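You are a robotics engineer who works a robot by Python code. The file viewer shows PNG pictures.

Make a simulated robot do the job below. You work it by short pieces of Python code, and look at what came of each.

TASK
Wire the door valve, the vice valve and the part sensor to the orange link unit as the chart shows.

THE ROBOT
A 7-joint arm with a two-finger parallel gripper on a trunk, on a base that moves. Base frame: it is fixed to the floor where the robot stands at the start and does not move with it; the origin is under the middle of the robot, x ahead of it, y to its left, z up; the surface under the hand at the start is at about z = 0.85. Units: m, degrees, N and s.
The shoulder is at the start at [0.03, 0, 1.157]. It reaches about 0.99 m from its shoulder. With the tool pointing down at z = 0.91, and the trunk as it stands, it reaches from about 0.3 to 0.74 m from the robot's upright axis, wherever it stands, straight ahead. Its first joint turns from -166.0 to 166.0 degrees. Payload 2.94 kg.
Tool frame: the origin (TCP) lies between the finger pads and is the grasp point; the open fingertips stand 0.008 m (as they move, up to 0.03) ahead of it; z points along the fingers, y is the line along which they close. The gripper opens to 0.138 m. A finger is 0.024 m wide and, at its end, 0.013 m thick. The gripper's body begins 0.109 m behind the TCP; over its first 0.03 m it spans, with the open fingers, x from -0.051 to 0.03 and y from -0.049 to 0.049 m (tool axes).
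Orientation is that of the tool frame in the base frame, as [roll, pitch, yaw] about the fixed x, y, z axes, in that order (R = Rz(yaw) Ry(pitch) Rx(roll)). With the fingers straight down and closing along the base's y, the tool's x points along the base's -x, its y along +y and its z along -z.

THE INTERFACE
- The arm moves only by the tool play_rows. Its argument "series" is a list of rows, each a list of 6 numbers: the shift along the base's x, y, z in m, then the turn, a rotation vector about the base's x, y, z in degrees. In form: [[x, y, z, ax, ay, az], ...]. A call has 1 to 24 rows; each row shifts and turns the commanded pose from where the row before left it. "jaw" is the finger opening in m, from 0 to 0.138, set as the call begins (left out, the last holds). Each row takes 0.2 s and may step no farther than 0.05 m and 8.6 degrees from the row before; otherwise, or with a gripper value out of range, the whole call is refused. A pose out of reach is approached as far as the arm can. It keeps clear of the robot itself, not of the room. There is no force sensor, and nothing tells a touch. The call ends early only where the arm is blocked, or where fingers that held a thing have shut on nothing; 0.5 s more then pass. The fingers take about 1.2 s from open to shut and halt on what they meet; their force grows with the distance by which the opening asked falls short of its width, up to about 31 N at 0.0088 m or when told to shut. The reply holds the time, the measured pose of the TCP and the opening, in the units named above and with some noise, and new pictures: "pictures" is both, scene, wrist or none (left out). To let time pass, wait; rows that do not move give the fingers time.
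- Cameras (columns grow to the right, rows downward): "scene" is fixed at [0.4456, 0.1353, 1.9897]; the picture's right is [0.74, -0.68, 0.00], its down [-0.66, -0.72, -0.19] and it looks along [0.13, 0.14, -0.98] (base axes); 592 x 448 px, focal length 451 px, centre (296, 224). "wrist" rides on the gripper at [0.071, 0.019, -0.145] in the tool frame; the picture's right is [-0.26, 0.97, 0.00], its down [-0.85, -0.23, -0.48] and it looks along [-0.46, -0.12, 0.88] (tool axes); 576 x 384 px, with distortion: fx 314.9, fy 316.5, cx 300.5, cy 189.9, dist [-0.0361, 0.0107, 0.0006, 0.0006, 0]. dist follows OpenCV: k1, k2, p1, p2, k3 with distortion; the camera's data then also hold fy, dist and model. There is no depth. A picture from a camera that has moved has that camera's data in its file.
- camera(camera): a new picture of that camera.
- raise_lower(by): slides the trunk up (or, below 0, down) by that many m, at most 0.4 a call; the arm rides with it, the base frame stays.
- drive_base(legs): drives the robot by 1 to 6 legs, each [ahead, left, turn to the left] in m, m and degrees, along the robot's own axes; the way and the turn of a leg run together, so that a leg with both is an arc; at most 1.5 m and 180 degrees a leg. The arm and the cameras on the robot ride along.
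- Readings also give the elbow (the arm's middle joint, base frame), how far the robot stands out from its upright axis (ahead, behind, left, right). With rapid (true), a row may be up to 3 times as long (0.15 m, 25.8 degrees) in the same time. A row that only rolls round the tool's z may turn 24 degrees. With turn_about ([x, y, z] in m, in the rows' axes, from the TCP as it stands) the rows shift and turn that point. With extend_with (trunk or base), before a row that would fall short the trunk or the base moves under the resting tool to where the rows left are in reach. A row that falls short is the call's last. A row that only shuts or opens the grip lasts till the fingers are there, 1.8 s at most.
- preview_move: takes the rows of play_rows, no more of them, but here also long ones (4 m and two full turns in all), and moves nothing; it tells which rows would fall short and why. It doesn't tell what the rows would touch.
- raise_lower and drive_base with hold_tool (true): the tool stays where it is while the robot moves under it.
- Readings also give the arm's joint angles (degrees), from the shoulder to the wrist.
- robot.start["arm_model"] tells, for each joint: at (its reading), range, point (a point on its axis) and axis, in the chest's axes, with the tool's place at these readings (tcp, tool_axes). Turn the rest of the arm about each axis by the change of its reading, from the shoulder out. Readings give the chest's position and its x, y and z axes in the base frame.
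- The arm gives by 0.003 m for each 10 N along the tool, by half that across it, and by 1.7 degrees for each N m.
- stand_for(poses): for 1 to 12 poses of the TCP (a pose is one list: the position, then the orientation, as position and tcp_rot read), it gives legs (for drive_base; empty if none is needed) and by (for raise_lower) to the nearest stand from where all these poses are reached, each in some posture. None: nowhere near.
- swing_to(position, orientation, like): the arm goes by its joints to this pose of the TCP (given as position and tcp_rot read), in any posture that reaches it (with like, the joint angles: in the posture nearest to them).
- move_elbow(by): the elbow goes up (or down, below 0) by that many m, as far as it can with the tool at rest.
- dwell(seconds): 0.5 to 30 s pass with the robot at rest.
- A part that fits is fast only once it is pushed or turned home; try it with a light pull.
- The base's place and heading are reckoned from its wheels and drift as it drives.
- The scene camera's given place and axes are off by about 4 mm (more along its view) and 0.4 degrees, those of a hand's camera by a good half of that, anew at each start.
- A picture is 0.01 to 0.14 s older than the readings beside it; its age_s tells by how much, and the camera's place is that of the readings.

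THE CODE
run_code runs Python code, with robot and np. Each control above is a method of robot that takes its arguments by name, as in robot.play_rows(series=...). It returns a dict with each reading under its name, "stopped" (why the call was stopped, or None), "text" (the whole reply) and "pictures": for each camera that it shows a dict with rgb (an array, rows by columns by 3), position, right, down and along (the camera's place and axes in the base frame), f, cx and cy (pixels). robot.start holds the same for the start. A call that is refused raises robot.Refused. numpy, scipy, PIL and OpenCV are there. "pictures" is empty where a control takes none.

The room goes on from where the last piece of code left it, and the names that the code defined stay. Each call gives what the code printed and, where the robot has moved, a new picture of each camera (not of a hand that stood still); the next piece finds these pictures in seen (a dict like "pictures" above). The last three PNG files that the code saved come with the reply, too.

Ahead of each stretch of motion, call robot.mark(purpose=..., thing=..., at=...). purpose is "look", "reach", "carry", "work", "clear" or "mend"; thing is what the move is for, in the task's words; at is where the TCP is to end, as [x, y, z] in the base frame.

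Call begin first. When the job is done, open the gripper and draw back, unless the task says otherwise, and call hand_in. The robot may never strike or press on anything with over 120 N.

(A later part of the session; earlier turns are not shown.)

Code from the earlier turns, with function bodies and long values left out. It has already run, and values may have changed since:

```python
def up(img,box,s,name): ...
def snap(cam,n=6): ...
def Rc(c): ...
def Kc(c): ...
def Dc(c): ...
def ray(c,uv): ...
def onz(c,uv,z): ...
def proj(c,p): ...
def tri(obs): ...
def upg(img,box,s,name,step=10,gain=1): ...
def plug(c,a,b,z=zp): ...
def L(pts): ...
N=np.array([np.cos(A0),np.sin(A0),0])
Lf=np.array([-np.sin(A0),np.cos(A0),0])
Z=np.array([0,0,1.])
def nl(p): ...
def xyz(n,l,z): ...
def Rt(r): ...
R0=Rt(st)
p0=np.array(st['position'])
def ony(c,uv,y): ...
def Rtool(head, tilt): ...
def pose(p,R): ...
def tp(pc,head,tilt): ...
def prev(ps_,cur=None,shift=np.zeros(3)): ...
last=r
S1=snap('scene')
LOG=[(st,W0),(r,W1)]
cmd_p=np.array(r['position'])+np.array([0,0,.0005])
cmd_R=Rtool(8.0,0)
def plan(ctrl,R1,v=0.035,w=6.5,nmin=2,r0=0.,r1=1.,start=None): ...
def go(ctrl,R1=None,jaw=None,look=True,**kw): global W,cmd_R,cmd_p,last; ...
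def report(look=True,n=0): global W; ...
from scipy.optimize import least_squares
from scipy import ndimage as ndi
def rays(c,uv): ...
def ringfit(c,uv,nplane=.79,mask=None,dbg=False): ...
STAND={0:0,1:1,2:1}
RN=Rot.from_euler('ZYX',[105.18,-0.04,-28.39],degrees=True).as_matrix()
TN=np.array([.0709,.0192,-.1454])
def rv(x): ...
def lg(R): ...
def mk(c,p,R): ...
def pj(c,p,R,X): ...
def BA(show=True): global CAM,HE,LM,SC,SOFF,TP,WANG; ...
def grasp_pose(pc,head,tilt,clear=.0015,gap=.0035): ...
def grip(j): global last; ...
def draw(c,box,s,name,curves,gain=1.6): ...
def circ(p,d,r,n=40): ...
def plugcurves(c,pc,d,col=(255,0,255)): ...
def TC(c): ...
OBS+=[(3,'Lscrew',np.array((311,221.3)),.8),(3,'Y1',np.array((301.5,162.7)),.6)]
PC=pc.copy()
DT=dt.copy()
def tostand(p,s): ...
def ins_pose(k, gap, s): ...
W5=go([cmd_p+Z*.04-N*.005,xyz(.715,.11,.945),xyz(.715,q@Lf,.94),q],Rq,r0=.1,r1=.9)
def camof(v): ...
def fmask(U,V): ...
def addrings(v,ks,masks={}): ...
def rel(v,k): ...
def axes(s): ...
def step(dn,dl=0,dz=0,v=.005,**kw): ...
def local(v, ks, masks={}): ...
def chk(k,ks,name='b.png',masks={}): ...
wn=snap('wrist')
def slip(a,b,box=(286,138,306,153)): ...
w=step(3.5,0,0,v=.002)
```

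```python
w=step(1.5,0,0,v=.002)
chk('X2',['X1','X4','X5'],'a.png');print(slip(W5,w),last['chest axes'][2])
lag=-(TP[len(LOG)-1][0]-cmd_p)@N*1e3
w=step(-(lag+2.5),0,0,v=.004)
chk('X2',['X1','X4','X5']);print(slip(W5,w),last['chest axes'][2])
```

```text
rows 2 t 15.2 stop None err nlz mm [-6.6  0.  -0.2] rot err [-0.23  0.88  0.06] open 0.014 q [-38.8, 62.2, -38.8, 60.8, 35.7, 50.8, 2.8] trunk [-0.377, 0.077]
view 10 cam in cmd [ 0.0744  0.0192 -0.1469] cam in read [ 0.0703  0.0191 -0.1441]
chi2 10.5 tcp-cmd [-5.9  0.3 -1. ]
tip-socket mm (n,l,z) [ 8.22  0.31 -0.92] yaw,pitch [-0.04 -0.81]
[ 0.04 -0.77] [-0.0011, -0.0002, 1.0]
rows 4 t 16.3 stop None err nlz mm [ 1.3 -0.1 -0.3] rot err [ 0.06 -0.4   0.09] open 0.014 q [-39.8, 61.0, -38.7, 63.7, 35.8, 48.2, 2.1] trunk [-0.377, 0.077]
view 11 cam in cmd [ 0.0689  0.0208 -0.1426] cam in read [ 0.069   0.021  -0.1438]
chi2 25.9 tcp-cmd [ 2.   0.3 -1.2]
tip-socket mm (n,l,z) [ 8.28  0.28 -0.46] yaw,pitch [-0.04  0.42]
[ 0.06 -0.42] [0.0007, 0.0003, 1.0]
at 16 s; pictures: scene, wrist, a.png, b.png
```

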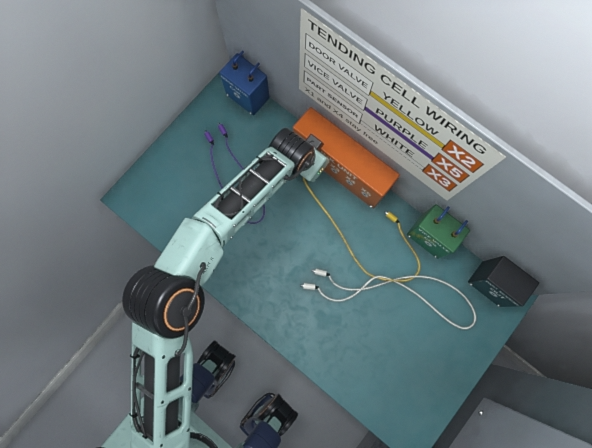

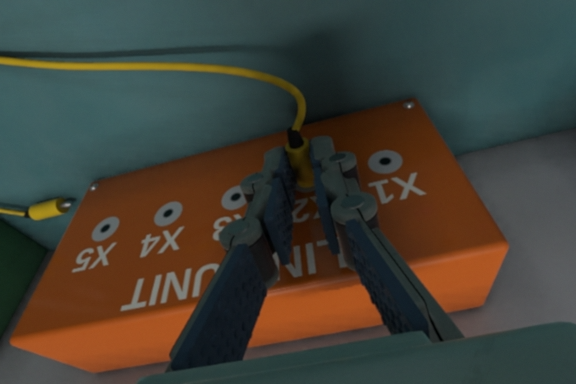

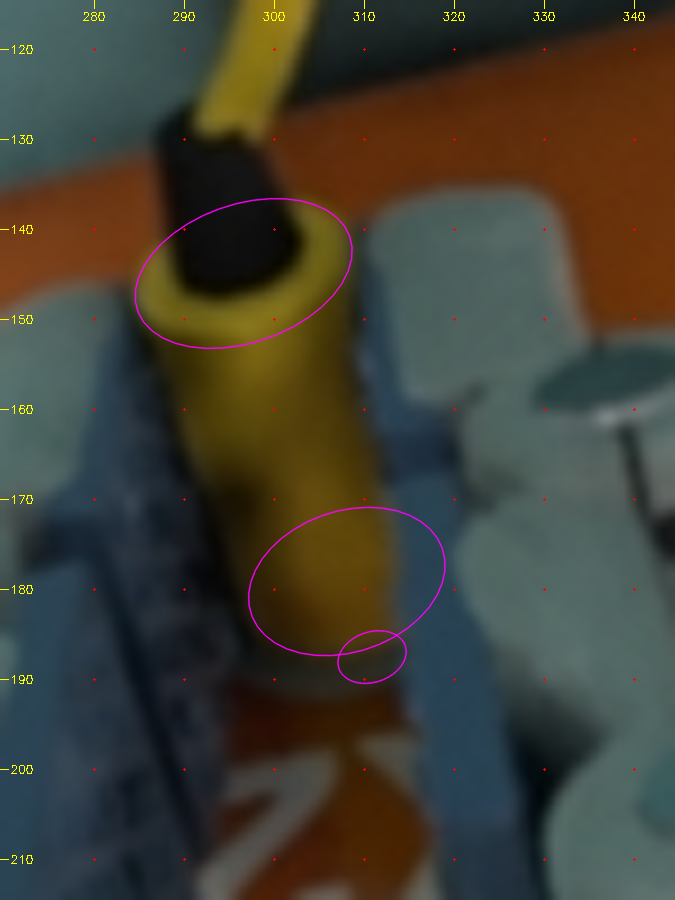

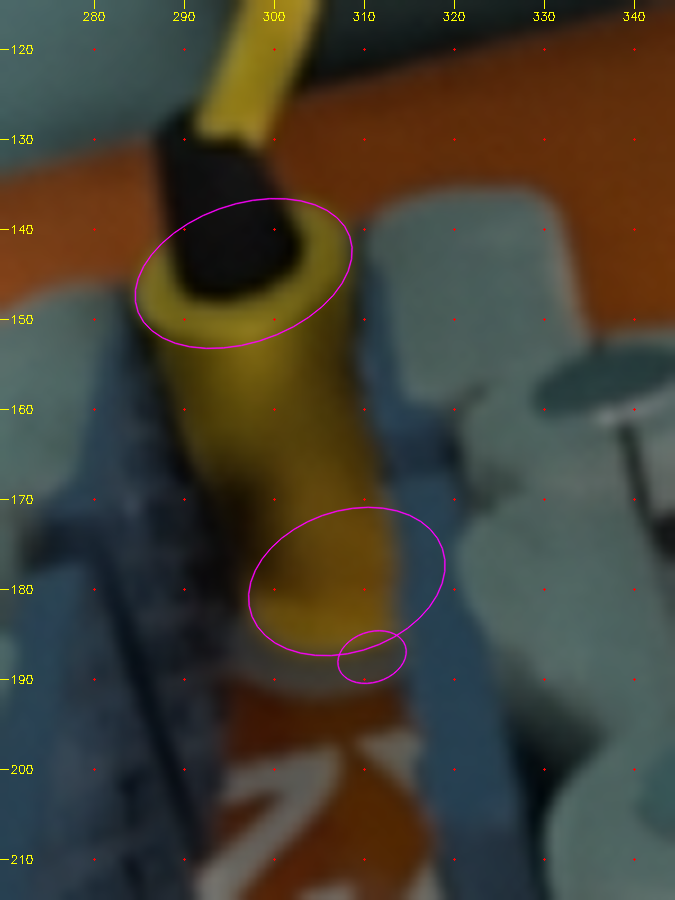

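```python
ZP=LM['Y1'][2]
S11=snap('scene');SCc=lambda s: mk(s,CAM['S']['position'],Rc(CAM['S']))
print(plug(CAM[7],(40.5,216.5),(67.7,209.3),ZP), plug(CAM['S'],(396,220),(386.8,213.4),ZP))
y2,_,h2=plug(CAM[7],(40.5,216.5),(67.7,209.3),ZP);print(nl(y2))
draw(CAM[7],(20,185,100,235),12,'a.png',plugcurves(CAM[7],y2,np.array([np.cos(np.radians(h2)),np.sin(np.radians(h2)),0])))
print('wall',[nl(onz(CAM[2],u,ZP-.007)) for u in [(174,161),(222,190)]],[nl(onz(CAM[3],u,ZP-.007)) for u in [(135,198),(200,229)]])
print('V corner',nl(onz(CAM[3],(167,112),ZP-.007)),'L corner',nl(onz(CAM[3],(301,207),ZP-.007)))
print('hose',nl(tri([(CAM[2],(49,252)),(CAM[1],(215,334))])[0]))
upg(S11['rgb'],(230,110,430,300),6,'b.png')
upg(S1['rgb'],(190,180,320,310),8,'c.png')
```

```text
(array([0.7946, 0.1468, 0.8565]), np.float64(0.0292), np.float64(98.8)) (array([0.7946, 0.1469, 0.8565]), np.float64(0.0287), np.float64(100.6))
[0.8074 0.0334 0.8565]
wall [array([0.866 , 0.0066, 0.8495]), array([0.8654, 0.0579, 0.8495])] [array([ 0.8657, -0.0021,  0.8495]), array([0.8648, 0.0483, 0.8495])]
V corner [ 0.7948 -0.0228  0.8495] L corner [0.7965 0.0852 0.8495]
hose [ 0.8316 -0.0474  0.9805]
at 16 s; pictures: a.png, b.png, c.png
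```

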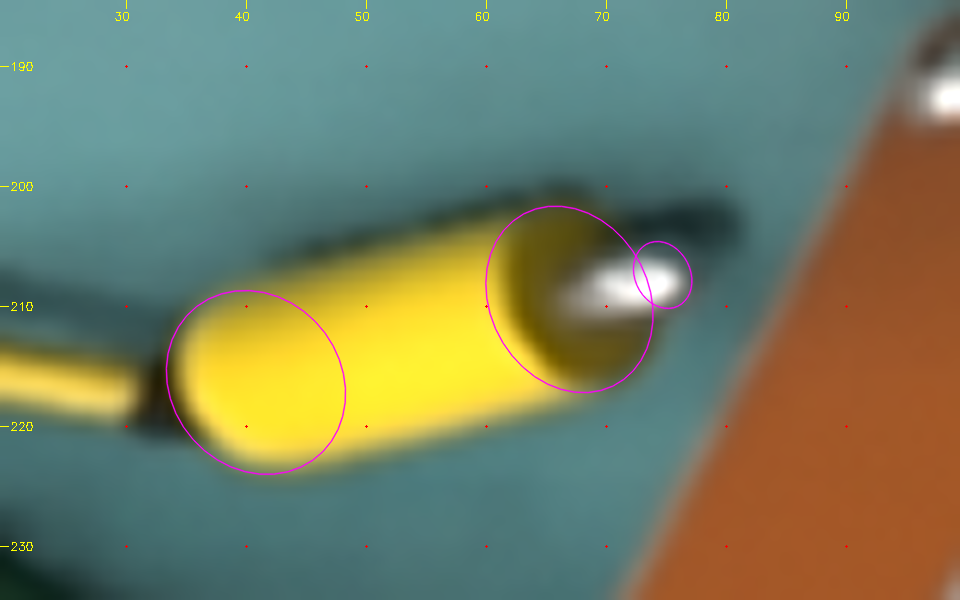

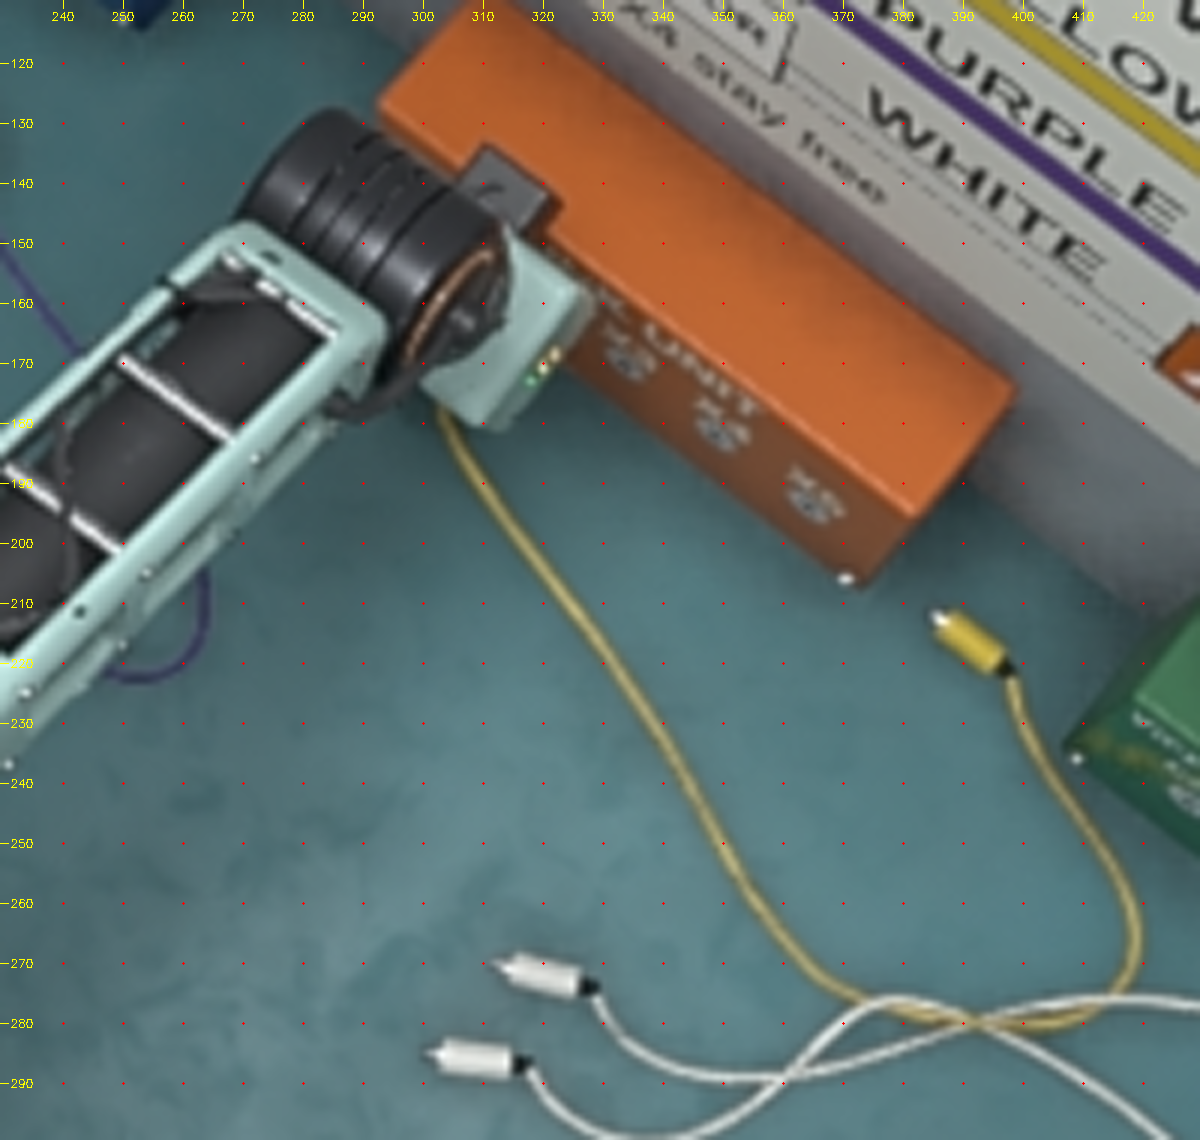

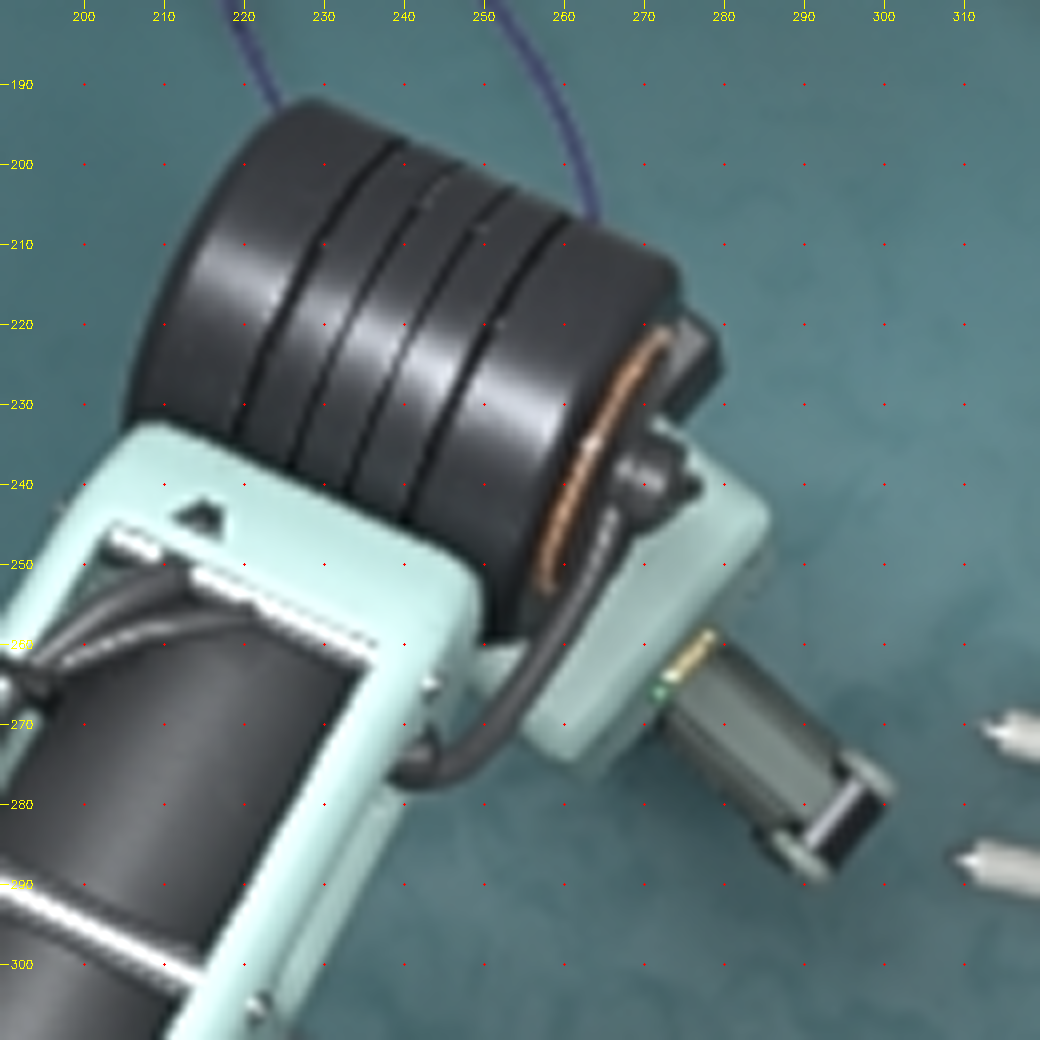

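```python
for u,z in [((250.5,296),1.35),((325,318),1.35),((226,329),1.34),((229,345),1.34),((241,323),1.34)]: print(R0.T@(onz(CAM['S'],u,z)-p0))
ZT=ZP-.007
def rolled(pc,head,tilt,roll,clear=.0015):
    p,R=grasp_pose(pc,head,tilt,clear+.02*np.sin(np.radians(abs(roll))));d=np.array([np.cos(np.radians(head)),np.sin(np.radians(head)),0]);Q=rv(d*roll)
    return pc+Q@(p-pc),Q@R
g,Rg=rolled(y2,97.5,8,-3);print(nl(g),nl(Rg[:,2]))
for x in(-.03,.03):
    for z in(-.109,-.18):print(nl(g+Rg@[x,-.05,z]))
h=g+Z*.05-N*.008
ctrl=[cmd_p+Z*.04-N*.015,xyz(.735,.17,.985),xyz(.755,h@Lf,.97),h]
rows,_=plan(ctrl,Rg,r0=.12,r1=.9);print(len(rows),robot.preview_move(series=rows+[list(g-h)+[0,0,0]])['text'])
assert Rg[:,2]@N>0
robot.mark(purpose='clear',thing='yellow plug in link unit X2',at=(cmd_p+Z*.04-N*.015).tolist())
w=grip(.028)
robot.mark(purpose='reach',thing='yellow lead, second plug',at=g.tolist())
w=go(ctrl,Rg,r0=.12,r1=.9);STAND[len(LOG)-1]=1
c=camof(len(LOG)-1)
draw(c,(240,80,360,190),9,'a.png',plugcurves(c,y2,np.array([np.cos(np.radians(h2)),np.sin(np.radians(h2)),0])))
```

```text
[ 0.02632778  0.04569004 -0.17411348]
[-0.03010093 -0.04645095 -0.17407733]
[ 0.08225027  0.03533443 -0.16432669]
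[ 0.09328967  0.01606287 -0.16439886]
[ 0.06135615  0.02739461 -0.16426761]
[0.8059 0.0279 0.8829] [ 0.0533  0.1386 -0.9889]
[0.8501 0.042  0.9975]
[0.8463 0.0321 1.0677]
[ 0.8499 -0.0174  0.9892]
[ 0.8462 -0.0273  1.0594]
21 every row is in reach
rows 0 t 16.8 stop None err nlz mm [-1.3 -1.5  0.5] rot err [ 0.11 -0.09  0.12] open 0.0275 q [-39.6, 60.9, -38.6, 63.6, 35.8, 48.7, 2.0] trunk [-0.377, 0.077]
view 12 cam in cmd [ 0.0715  0.0196 -0.1453] cam in read [ 0.0701  0.0216 -0.1445]
rows 21 t 21.5 stop None err nlz mm [-0.  -0.9 -1.6] rot err [ 0.18  0.25 -0.19] open 0.0275 q [0.7, 71.6, -13.2, 31.0, 21.5, 76.6, -99.1] trunk [-0.377, 0.077]
view 13 cam in cmd [ 0.073   0.0177 -0.1447] cam in read [ 0.0715  0.0178 -0.1463]
at 21 s; pictures: scene, wrist, a.png
```

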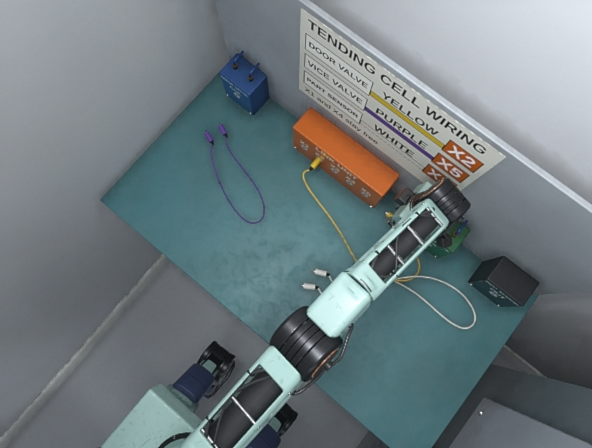

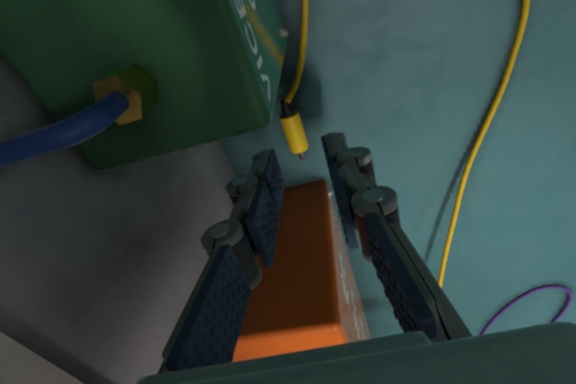

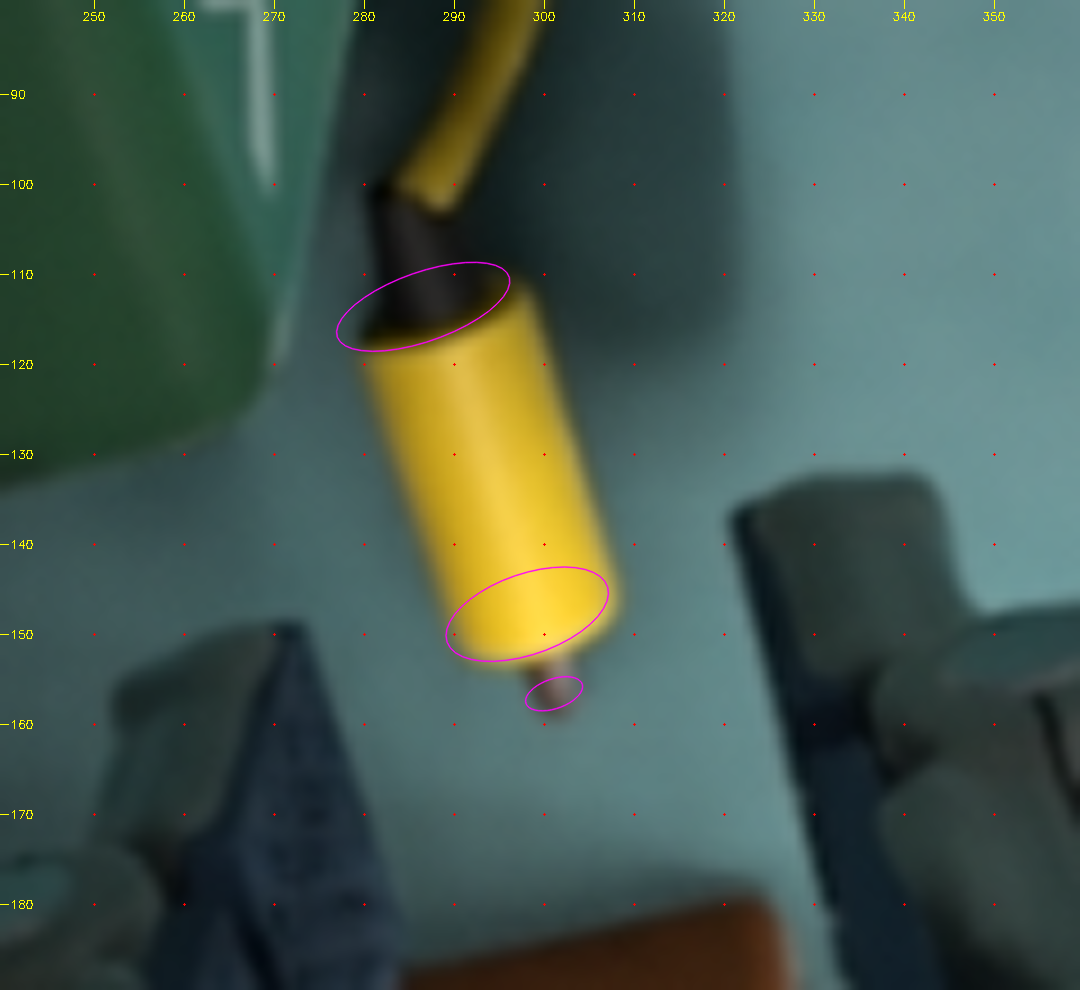

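```python
def fuse(v):
    # tool pose from readings + camera data
    r_,cw=LOG[v];R=rv(.75*lg(Rc(cw)@RN.T@Rt(r_).T))@Rt(r_);p=.5*np.array(r_['position'])+.5*(cw['position']-R@(TN+[0,0,-.0002]));return p,R
def camS(v):
    p,R=fuse(v);return mk(LOG[v][1],p+R@HE[0],R@HE[1])
def hd(h): return np.array([np.cos(np.radians(h)),np.sin(np.radians(h)),0])
y2,l_,h2=plug(camS(13),(288.4,114.3),(299.2,148.3),ZP);print(y2,l_,h2,nl(fuse(13)[0]-cmd_p))
g,Rg=rolled(y2,97.5,8,-3,clear=.001);g=g-.7*(fuse(13)[0]-cmd_p)
w=go([g+Z*.025-N*.001,g],Rg,v=.016);STAND[len(LOG)-1]=1
c=camS(len(LOG)-1)
draw(c,(250,110,360,210),9,'a.png',plugcurves(c,y2,hd(h2)))
p,R=fuse(len(LOG)-1);print(R.T@(y2-p))
```

```text
[0.7943 0.1475 0.8565] 0.0279 98.0 [ 0.0006 -0.0011 -0.0012]
rows 6 t 23.1 stop None err nlz mm [-0.3 -0.2 -1.8] rot err [ 0.18  0.25 -0.09] open 0.0275 q [1.4, 78.5, -12.5, 24.8, 21.3, 75.4, -98.4] trunk [-0.377, 0.077]
view 14 cam in cmd [ 0.0738  0.0181 -0.1443] cam in read [ 0.0729  0.0181 -0.1462]
[-0.00213537 -0.00028399  0.02586595]
at 23 s; pictures: scene, wrist, a.png
```

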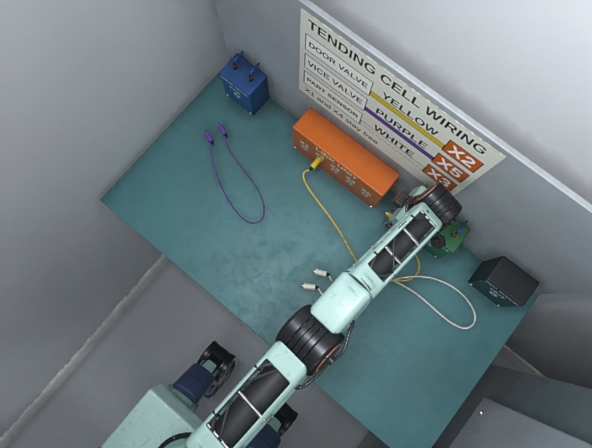

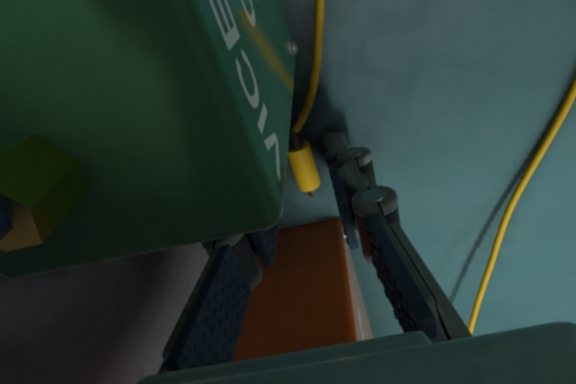

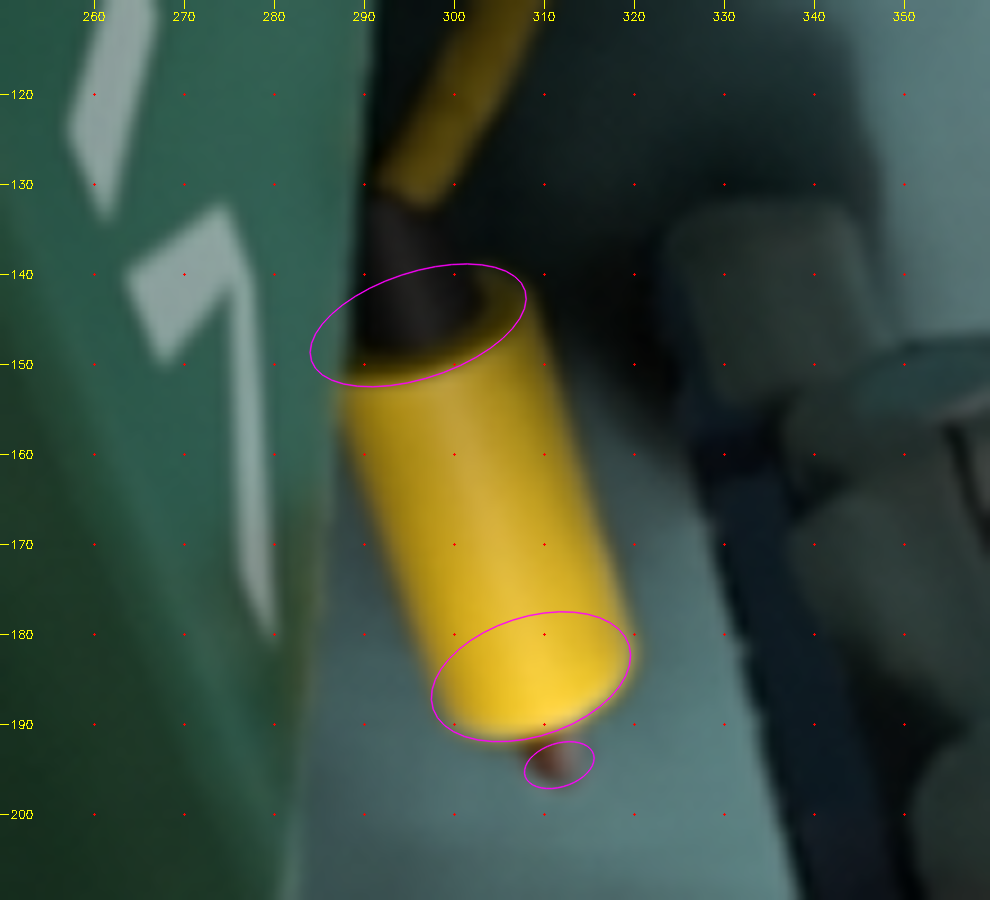

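```python
w=grip(0.0);vg=len(LOG)-1
assert .011<last['opening']<.0165
p,R=fuse(vg);PC=(R.T@(y2-p)+fuse(vg-1)[1].T@(y2-fuse(vg-1)[0]))/2;PC[1]=0;DT=R.T@hd(h2);DT[1]=0;DT/=np.linalg.norm(DT);TILT=np.degrees(np.arcsin(DT[2]));print(PC,TILT)
draw(w,(270,115,345,215),9,'a.png',plugcurves(TC(w),PC,DT),gain=2)
robot.mark(purpose='carry',thing='yellow plug to the door valve',at=ins_pose('D',0,1)[0].tolist())
w=go([cmd_p+Z*.035-N*.008,xyz(.735,.05,.945),xyz(.715,.15,.955),xyz(.72,.292,.955)],Rtool(WANG,TILT),r0=.14,r1=.95,v=.04,w=7.5);STAND[len(LOG)-1]=1
draw(w,(270,115,345,215),9,'b.png',plugcurves(TC(w),PC,DT),gain=2)
```

```text
rows 0 t 23.8 stop None err nlz mm [-0.2 -0.1 -1.8] rot err [ 0.18  0.25 -0.09] open 0.0139 q [1.4, 78.6, -12.5, 24.8, 21.3, 75.4, -98.4] trunk [-0.377, 0.077]
view 15 cam in cmd [ 0.0738  0.0181 -0.1442] cam in read [ 0.073   0.0182 -0.1462]
[-0.0021171   0.          0.02583749] 8.23267176517181
rows 18 t 28.1 stop None err nlz mm [ 1.  -1.2  0.4] rot err [0.18 0.16 0.04] open 0.0139 q [-40.1, 59.5, -37.1, 59.7, 32.8, 62.1, 6.4] trunk [-0.377, 0.077]
view 16 cam in cmd [ 0.0698  0.0177 -0.1454] cam in read [ 0.0711  0.0194 -0.1449]
at 28 s; pictures: scene, wrist, a.png, b.png
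```

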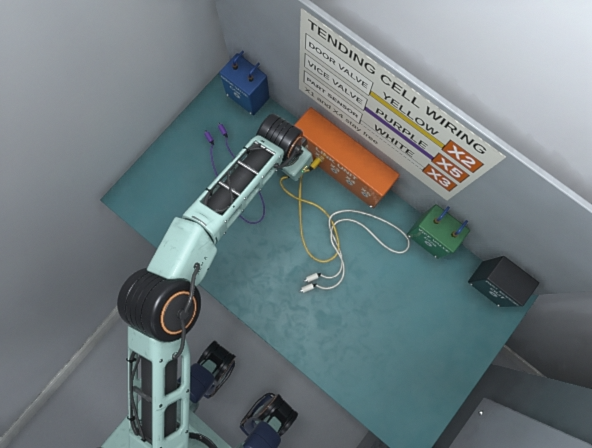

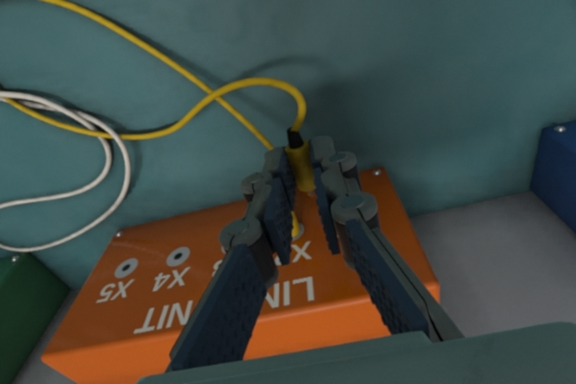

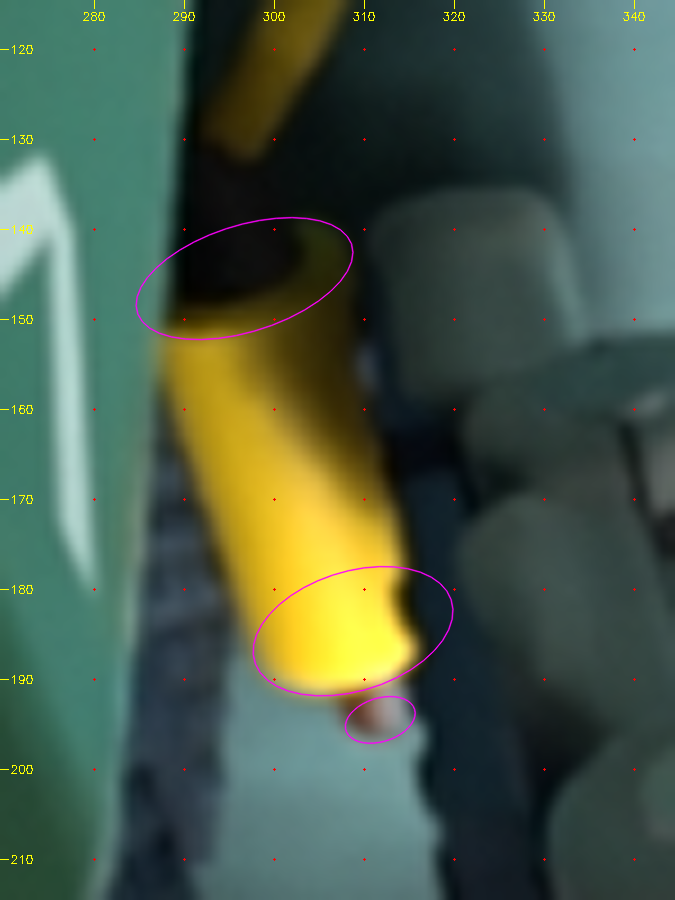

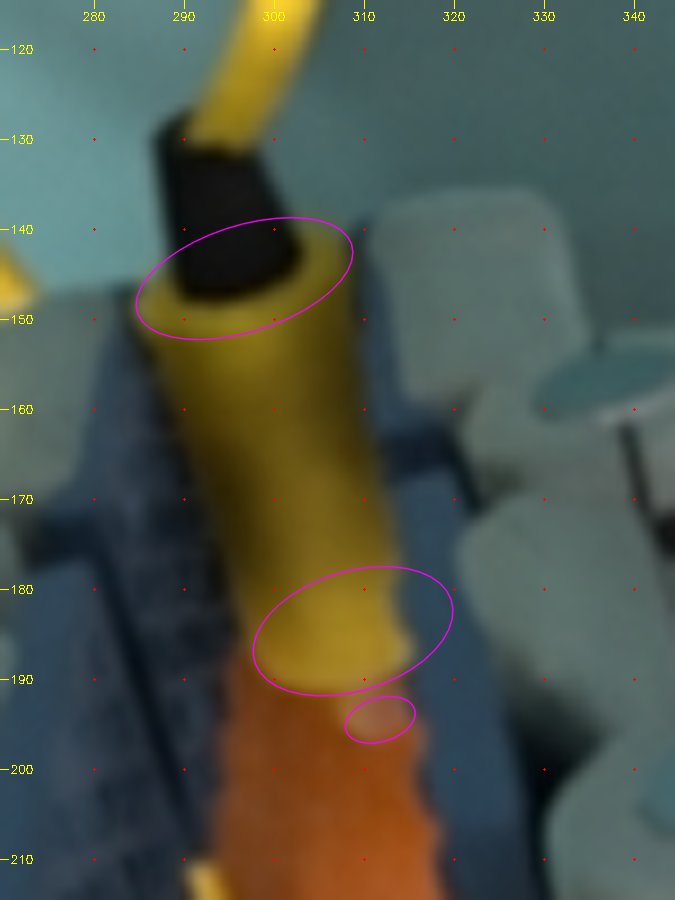

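```python
S16=snap('scene',10)
upg(S16['rgb'],(270,150,420,300),8,'a.png',gain=1.2)
upg(w['rgb'],(0,0,300,270),4,'b.png',step=50,gain=1.5)
```

```text
at 28 s; pictures: a.png, b.png
```

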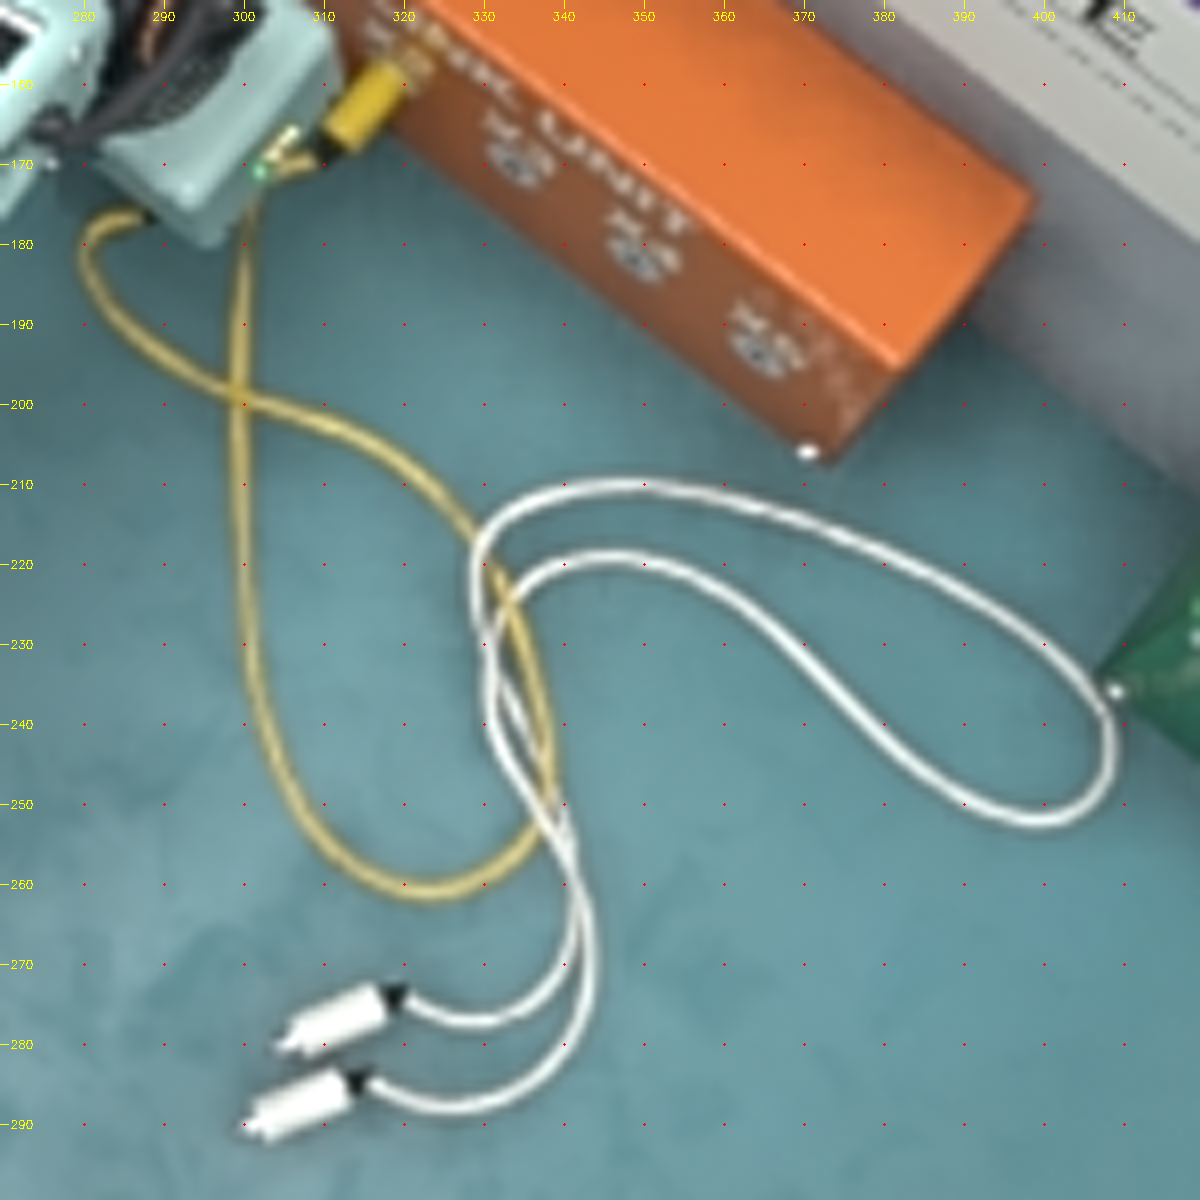

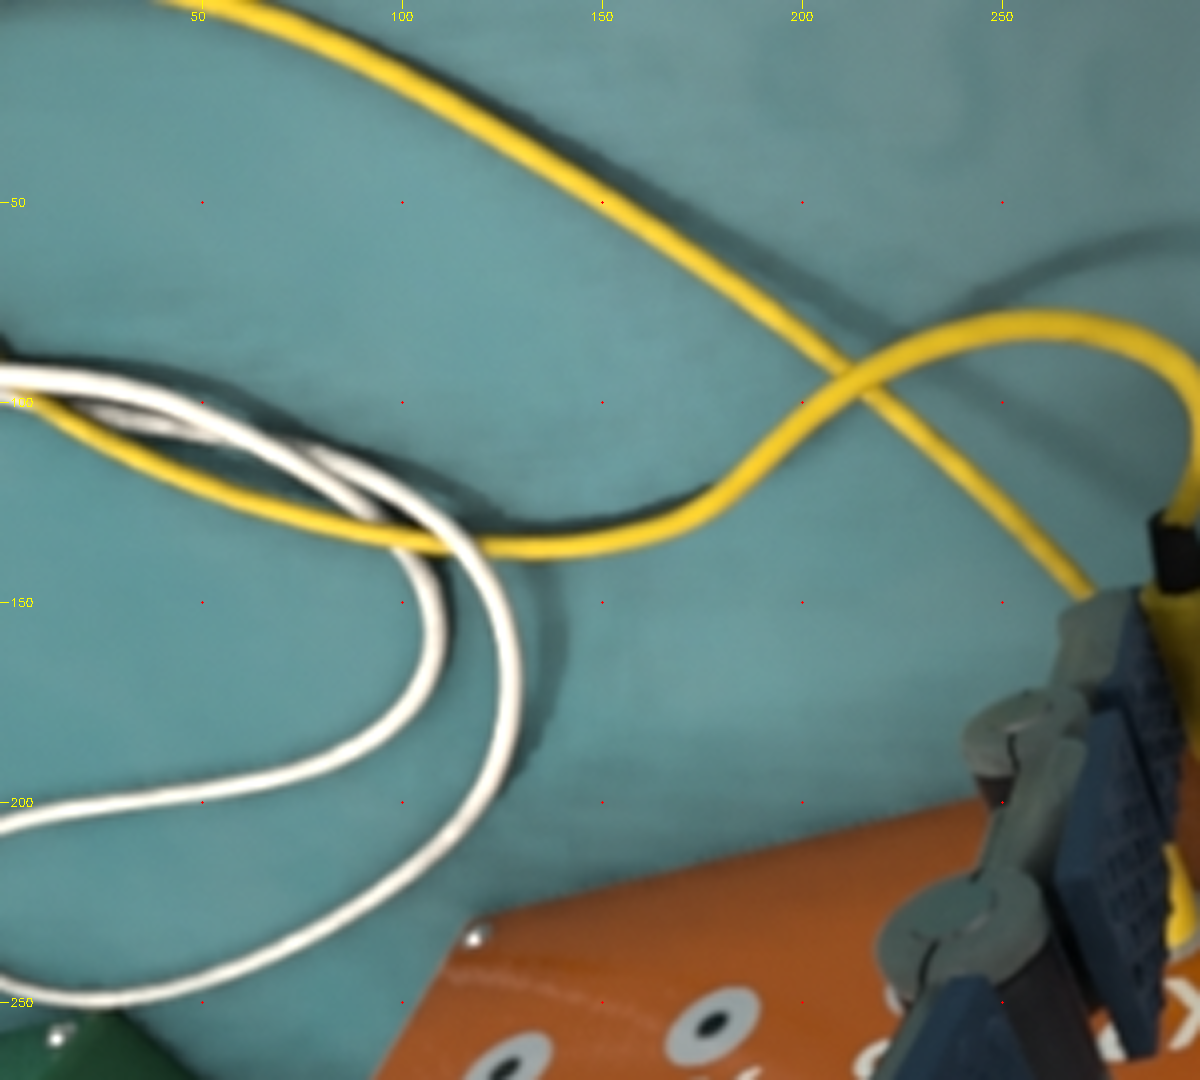

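```python
def drive(a,l,s):
    global last,cmd_p,cmd_R
    p_,R_=fuse(len(LOG)-1);h0=last['robot x, y, heading'][2]
    last=robot.drive_base(legs=[[a,l,0]]);w=snap('wrist');LOG.append((last,w));STAND[len(LOG)-1]=s
    p2,R2=fuse(len(LOG)-1);cmd_p=cmd_p+(p2-p_)*[1,1,0];cmd_R=rv([0,0,lg(R2@R_.T)[2]])@cmd_R
    print(last['stopped'],last['robot x, y, heading'],nl(p2),lg(R2@R_.T));return w
addrings(16,['X4','X5'])
w=drive(0,.25,2)
draw(w,(200,100,480,330),4,'b.png',plugcurves(TC(w),PC,DT)+[(proj(camof(17),LM[k]),(0,255,0)) for k in('D','Ds1','Ds2')],gain=1.5)
```

```text
[177.7 255.9] [177.66 255.9 ] [-0.   -0.    3.18 10.12  0.96] 3.8
[125.8 267.3] [125.76 267.31] [-0.   -0.    3.14 10.17  0.96] 2.7
None [0.0138, 0.2946, 8.0] [0.7231 0.5383 0.9553] [ 0.02436153  0.07638232 -0.24800582]
at 31 s; pictures: scene, wrist, b.png
```

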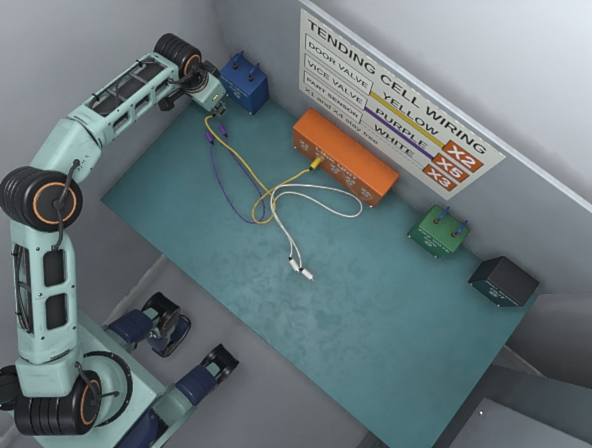

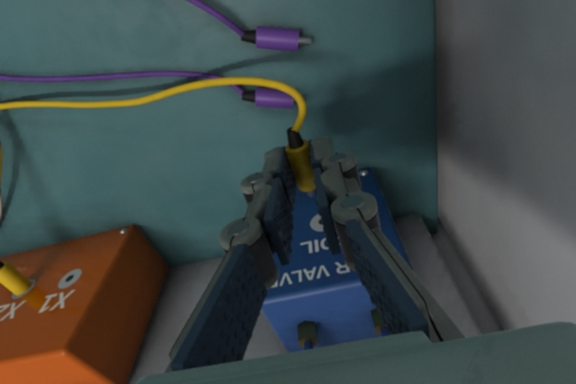

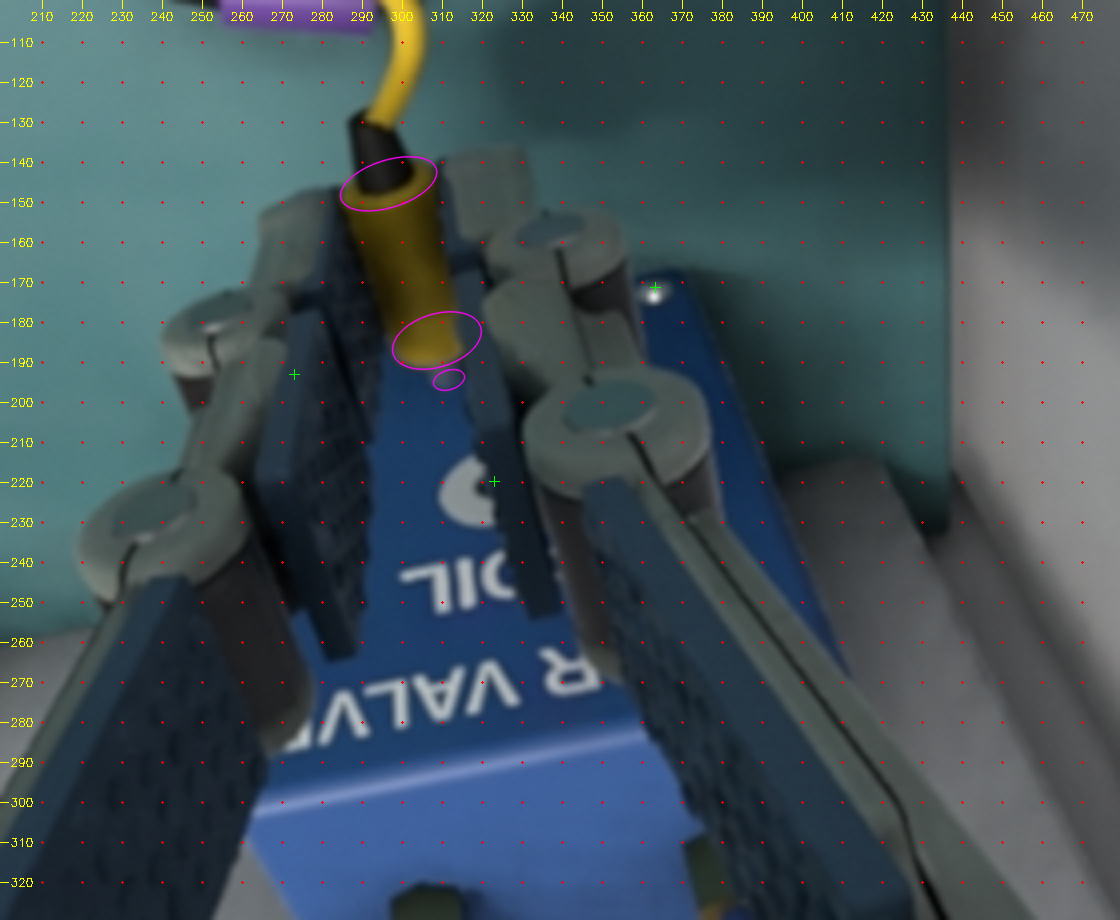

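```python
import time
_BA=BA
def BA2():
    global LOG,OBS,STAND,TP,CAM
    L0,O0,St0=LOG,OBS,STAND
    vs=sorted({o[0] for o in OBS if o[0]!='S'});m={v:i for i,v in enumerate(vs)};m['S']='S'
    try:
        LOG=[L0[v] for v in vs];OBS=[(m[o[0]],)+tuple(o[1:]) for o in O0];STAND={m[v]:St0[v] for v in vs};print('views',vs);_BA()
    finally: LOG,OBS,STAND=L0,O0,St0
    TP=[TP[m[v]] if v in m else fuse(v) for v in range(len(LOG))];CAM={v:CAM[m[v]] for v in m}
t=time.time()
addrings(17,['X1','D'],{'D':fmask})
OBS+=[(17,'Ds1',np.array([363,172.7]),.8),(17,'Ls2',np.array([123.5,231.5]),1.)]
BA2();print(time.time()-t)
PC=PC-DT*.0004
q,Rq=ins_pose('D',.012,2)
robot.mark(purpose='carry',thing='yellow plug to the door valve',at=q.tolist())
w=go([q-N*.018,q],Rq,v=.02);STAND[18]=2
addrings(18,['X1','D'],{'D':fmask});BA2();rel(18,'D')
draw(CAM[18],(270,115,345,225),9,'b.png',plugcurves(TC(w),PC,DT)+[(proj(CAM[18],circ(LM['D'],N,r)),(0,255,0)) for r in(.0032,.0102)],gain=2)
```

```text
[ 69.3 278. ] [ 69.33 277.98] [ 0.   -0.    3.2  10.16  0.92] 3.4
[322.7 221.1] [322.65 221.14] [-0.    0.    3.46 10.27  0.73] 1.9
views [0, 1, 2, 3, 5, 6, 7, 16, 17]
he [ 0.63 -0.73  2.66 -0.21  0.06 -0.14] hn [-0.11 -0.13 -0.06 -0.04 -0.02  0.01] sc [ 1.91  0.52 -1.94 -0.01  0.16 -0.28] 
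stands [[1.14, 0.7, -0.08], [-0.0, -0.0, -0.0], [-0.79, -0.03, 0.01]] pl [ 0.25  4.81 -3.12 -4.51 -4.71] fz [[-0.69, 0.13], [0.55, 0.1]] [-0.25]
big [] fin [[-0.3, -0.1], [-0.2, 0.1], [-0.2, 0.1], [-0.2, -0.1], [0.0, -0.2], [0.3, -0.2], [-0.1, 0.4]]
chi2 71.0 dof 170 sd he [0.46 0.33 1.01 0.08 0.08 0.08] sd pl [0.12 0.44 0.9  1.13 1.07] sd fz [[1.19, 0.37], [1.47, 0.23]]
D [0.7927 0.5385 0.9089]; S [ 0.7959 -0.2626  0.9088]; V [ 0.7952 -0.0721  0.909 ]; X1 [0.7934 0.3143 0.9089]; X2 [0.7936 0.2661 0.9089]; X3 [0.7939 0.2182 0.9089]; X4 [0.7941 0.17   0.9089]; X5 [0.7943 0.122  0.9089]; Y1 [0.7651 0.0492 0.8565]; Y2 [0.8006 0.0319 0.8565]; 
0.8774800300598145
rows 2 t 31.8 stop None err nlz mm [ 2.1 -1.2 -0.6] rot err [ 0.18  0.16 -0.21] open 0.0139 q [-35.0, 66.8, -35.9, 47.0, 33.1, 65.9, 8.4] trunk [-0.377, 0.077]
view 18 cam in cmd [ 0.0692  0.0195 -0.1458] cam in read [ 0.0716  0.0208 -0.1465]
[ 24.2 273.9] [ 24.2  273.93] [ 0.    0.    3.19 10.13  0.93] 3.6
[314.8 206.3] [314.75 206.31] [-0.00e+00  1.00e-02  3.22e+00  1.02e+01  8.40e-01] 3.9
views [0, 1, 2, 3, 5, 6, 7, 16, 17, 18]
he [ 0.64 -0.75  2.65 -0.22  0.07 -0.14] hn [-0.04 -0.01 -0.14 -0.05 -0.01  0.02] sc [ 1.95  0.5  -2.04 -0.01  0.17 -0.28] 
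stands [[1.2, 0.74, -0.08], [-0.0, -0.0, -0.0], [-0.65, 0.26, 0.01]] pl [ 0.26  4.86 -3.1  -4.47 -4.68] fz [[-0.71, 0.12], [0.52, 0.1]] [-0.26]
big [] fin [[-0.3, -0.1], [-0.2, 0.0], [-0.2, 0.1], [-0.2, -0.1], [-0.0, -0.2], [0.3, -0.2], [-0.1, 0.4]]
chi2 83.4 dof 180 sd he [0.46 0.32 1.   0.08 0.08 0.08] sd pl [0.12 0.44 0.9  1.12 1.07] sd fz [[1.19, 0.37], [1.47, 0.23]]
D [0.7927 0.5384 0.9089]; S [ 0.796  -0.2626  0.9088]; V [ 0.7952 -0.0721  0.909 ]; X1 [0.7934 0.3142 0.9089]; X2 [0.7937 0.266  0.9089]; X3 [0.7939 0.2182 0.9089]; X4 [0.7941 0.17   0.9089]; X5 [0.7943 0.1219 0.9089]; Y1 [0.7652 0.0492 0.8565]; Y2 [0.8006 0.0319 0.8565]; 
tip-socket mm (n,l,z) [-10.03   0.35  -0.2 ] yaw,pitch [-0.21 -0.07]
at 32 s; pictures: scene, wrist, b.png
```

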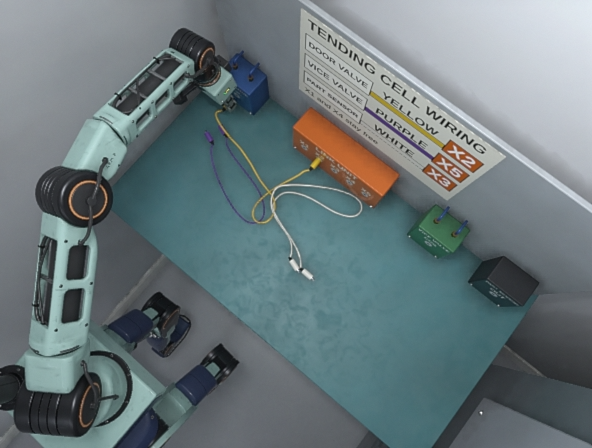

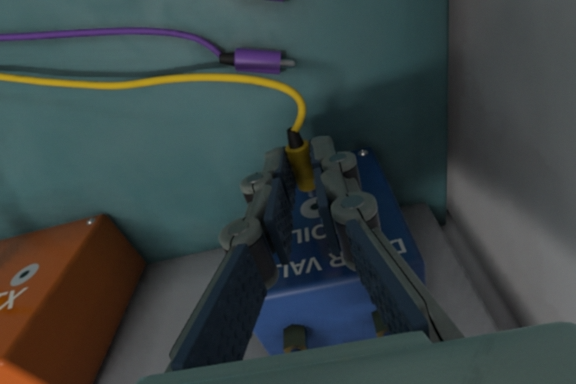

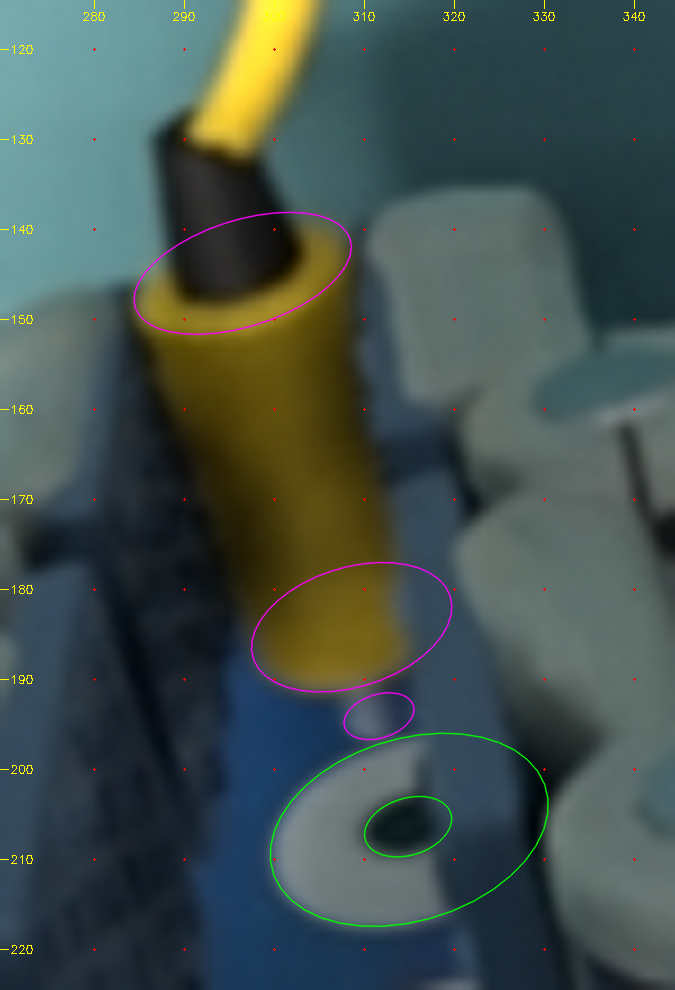

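```python
def fmask2(U,V): return (U<312+(V-185)*.2)&(U>297-(V-185)*.1)&(V>193)
robot.mark(purpose='work',thing='yellow plug into the door valve',at=ins_pose('D',-.008,2)[0].tolist())
wref=w
w=step(15,-.2,.3)
e=chk('D',['X1'],'a.png');print(slip(wref,w))
if e@N>.0014 and abs(slip(wref,w)[1])<1:
    w=step(9,0,0,v=.003);e=chk('D',['X1']);print(slip(wref,w),last['chest axes'][2])
```

```text
rows 6 t 33.2 stop None err nlz mm [-3.1 -0.1  0.7] rot err [0.23 0.47 0.  ] open 0.0139 q [-32.5, 69.7, -35.6, 39.9, 33.0, 69.4, 9.8] trunk [-0.377, 0.077]
view 19 cam in cmd [ 0.0723  0.0168 -0.1479] cam in read [ 0.0704  0.0176 -0.1461]
chi2 12.6 tcp-cmd [-2.3 -0.5  1. ]
tip-socket mm (n,l,z) [ 0.75 -0.07  1.11] yaw,pitch [ 0.   -0.33]
[-0.01 -0.03]
at 33 s; pictures: scene, wrist, a.png
```

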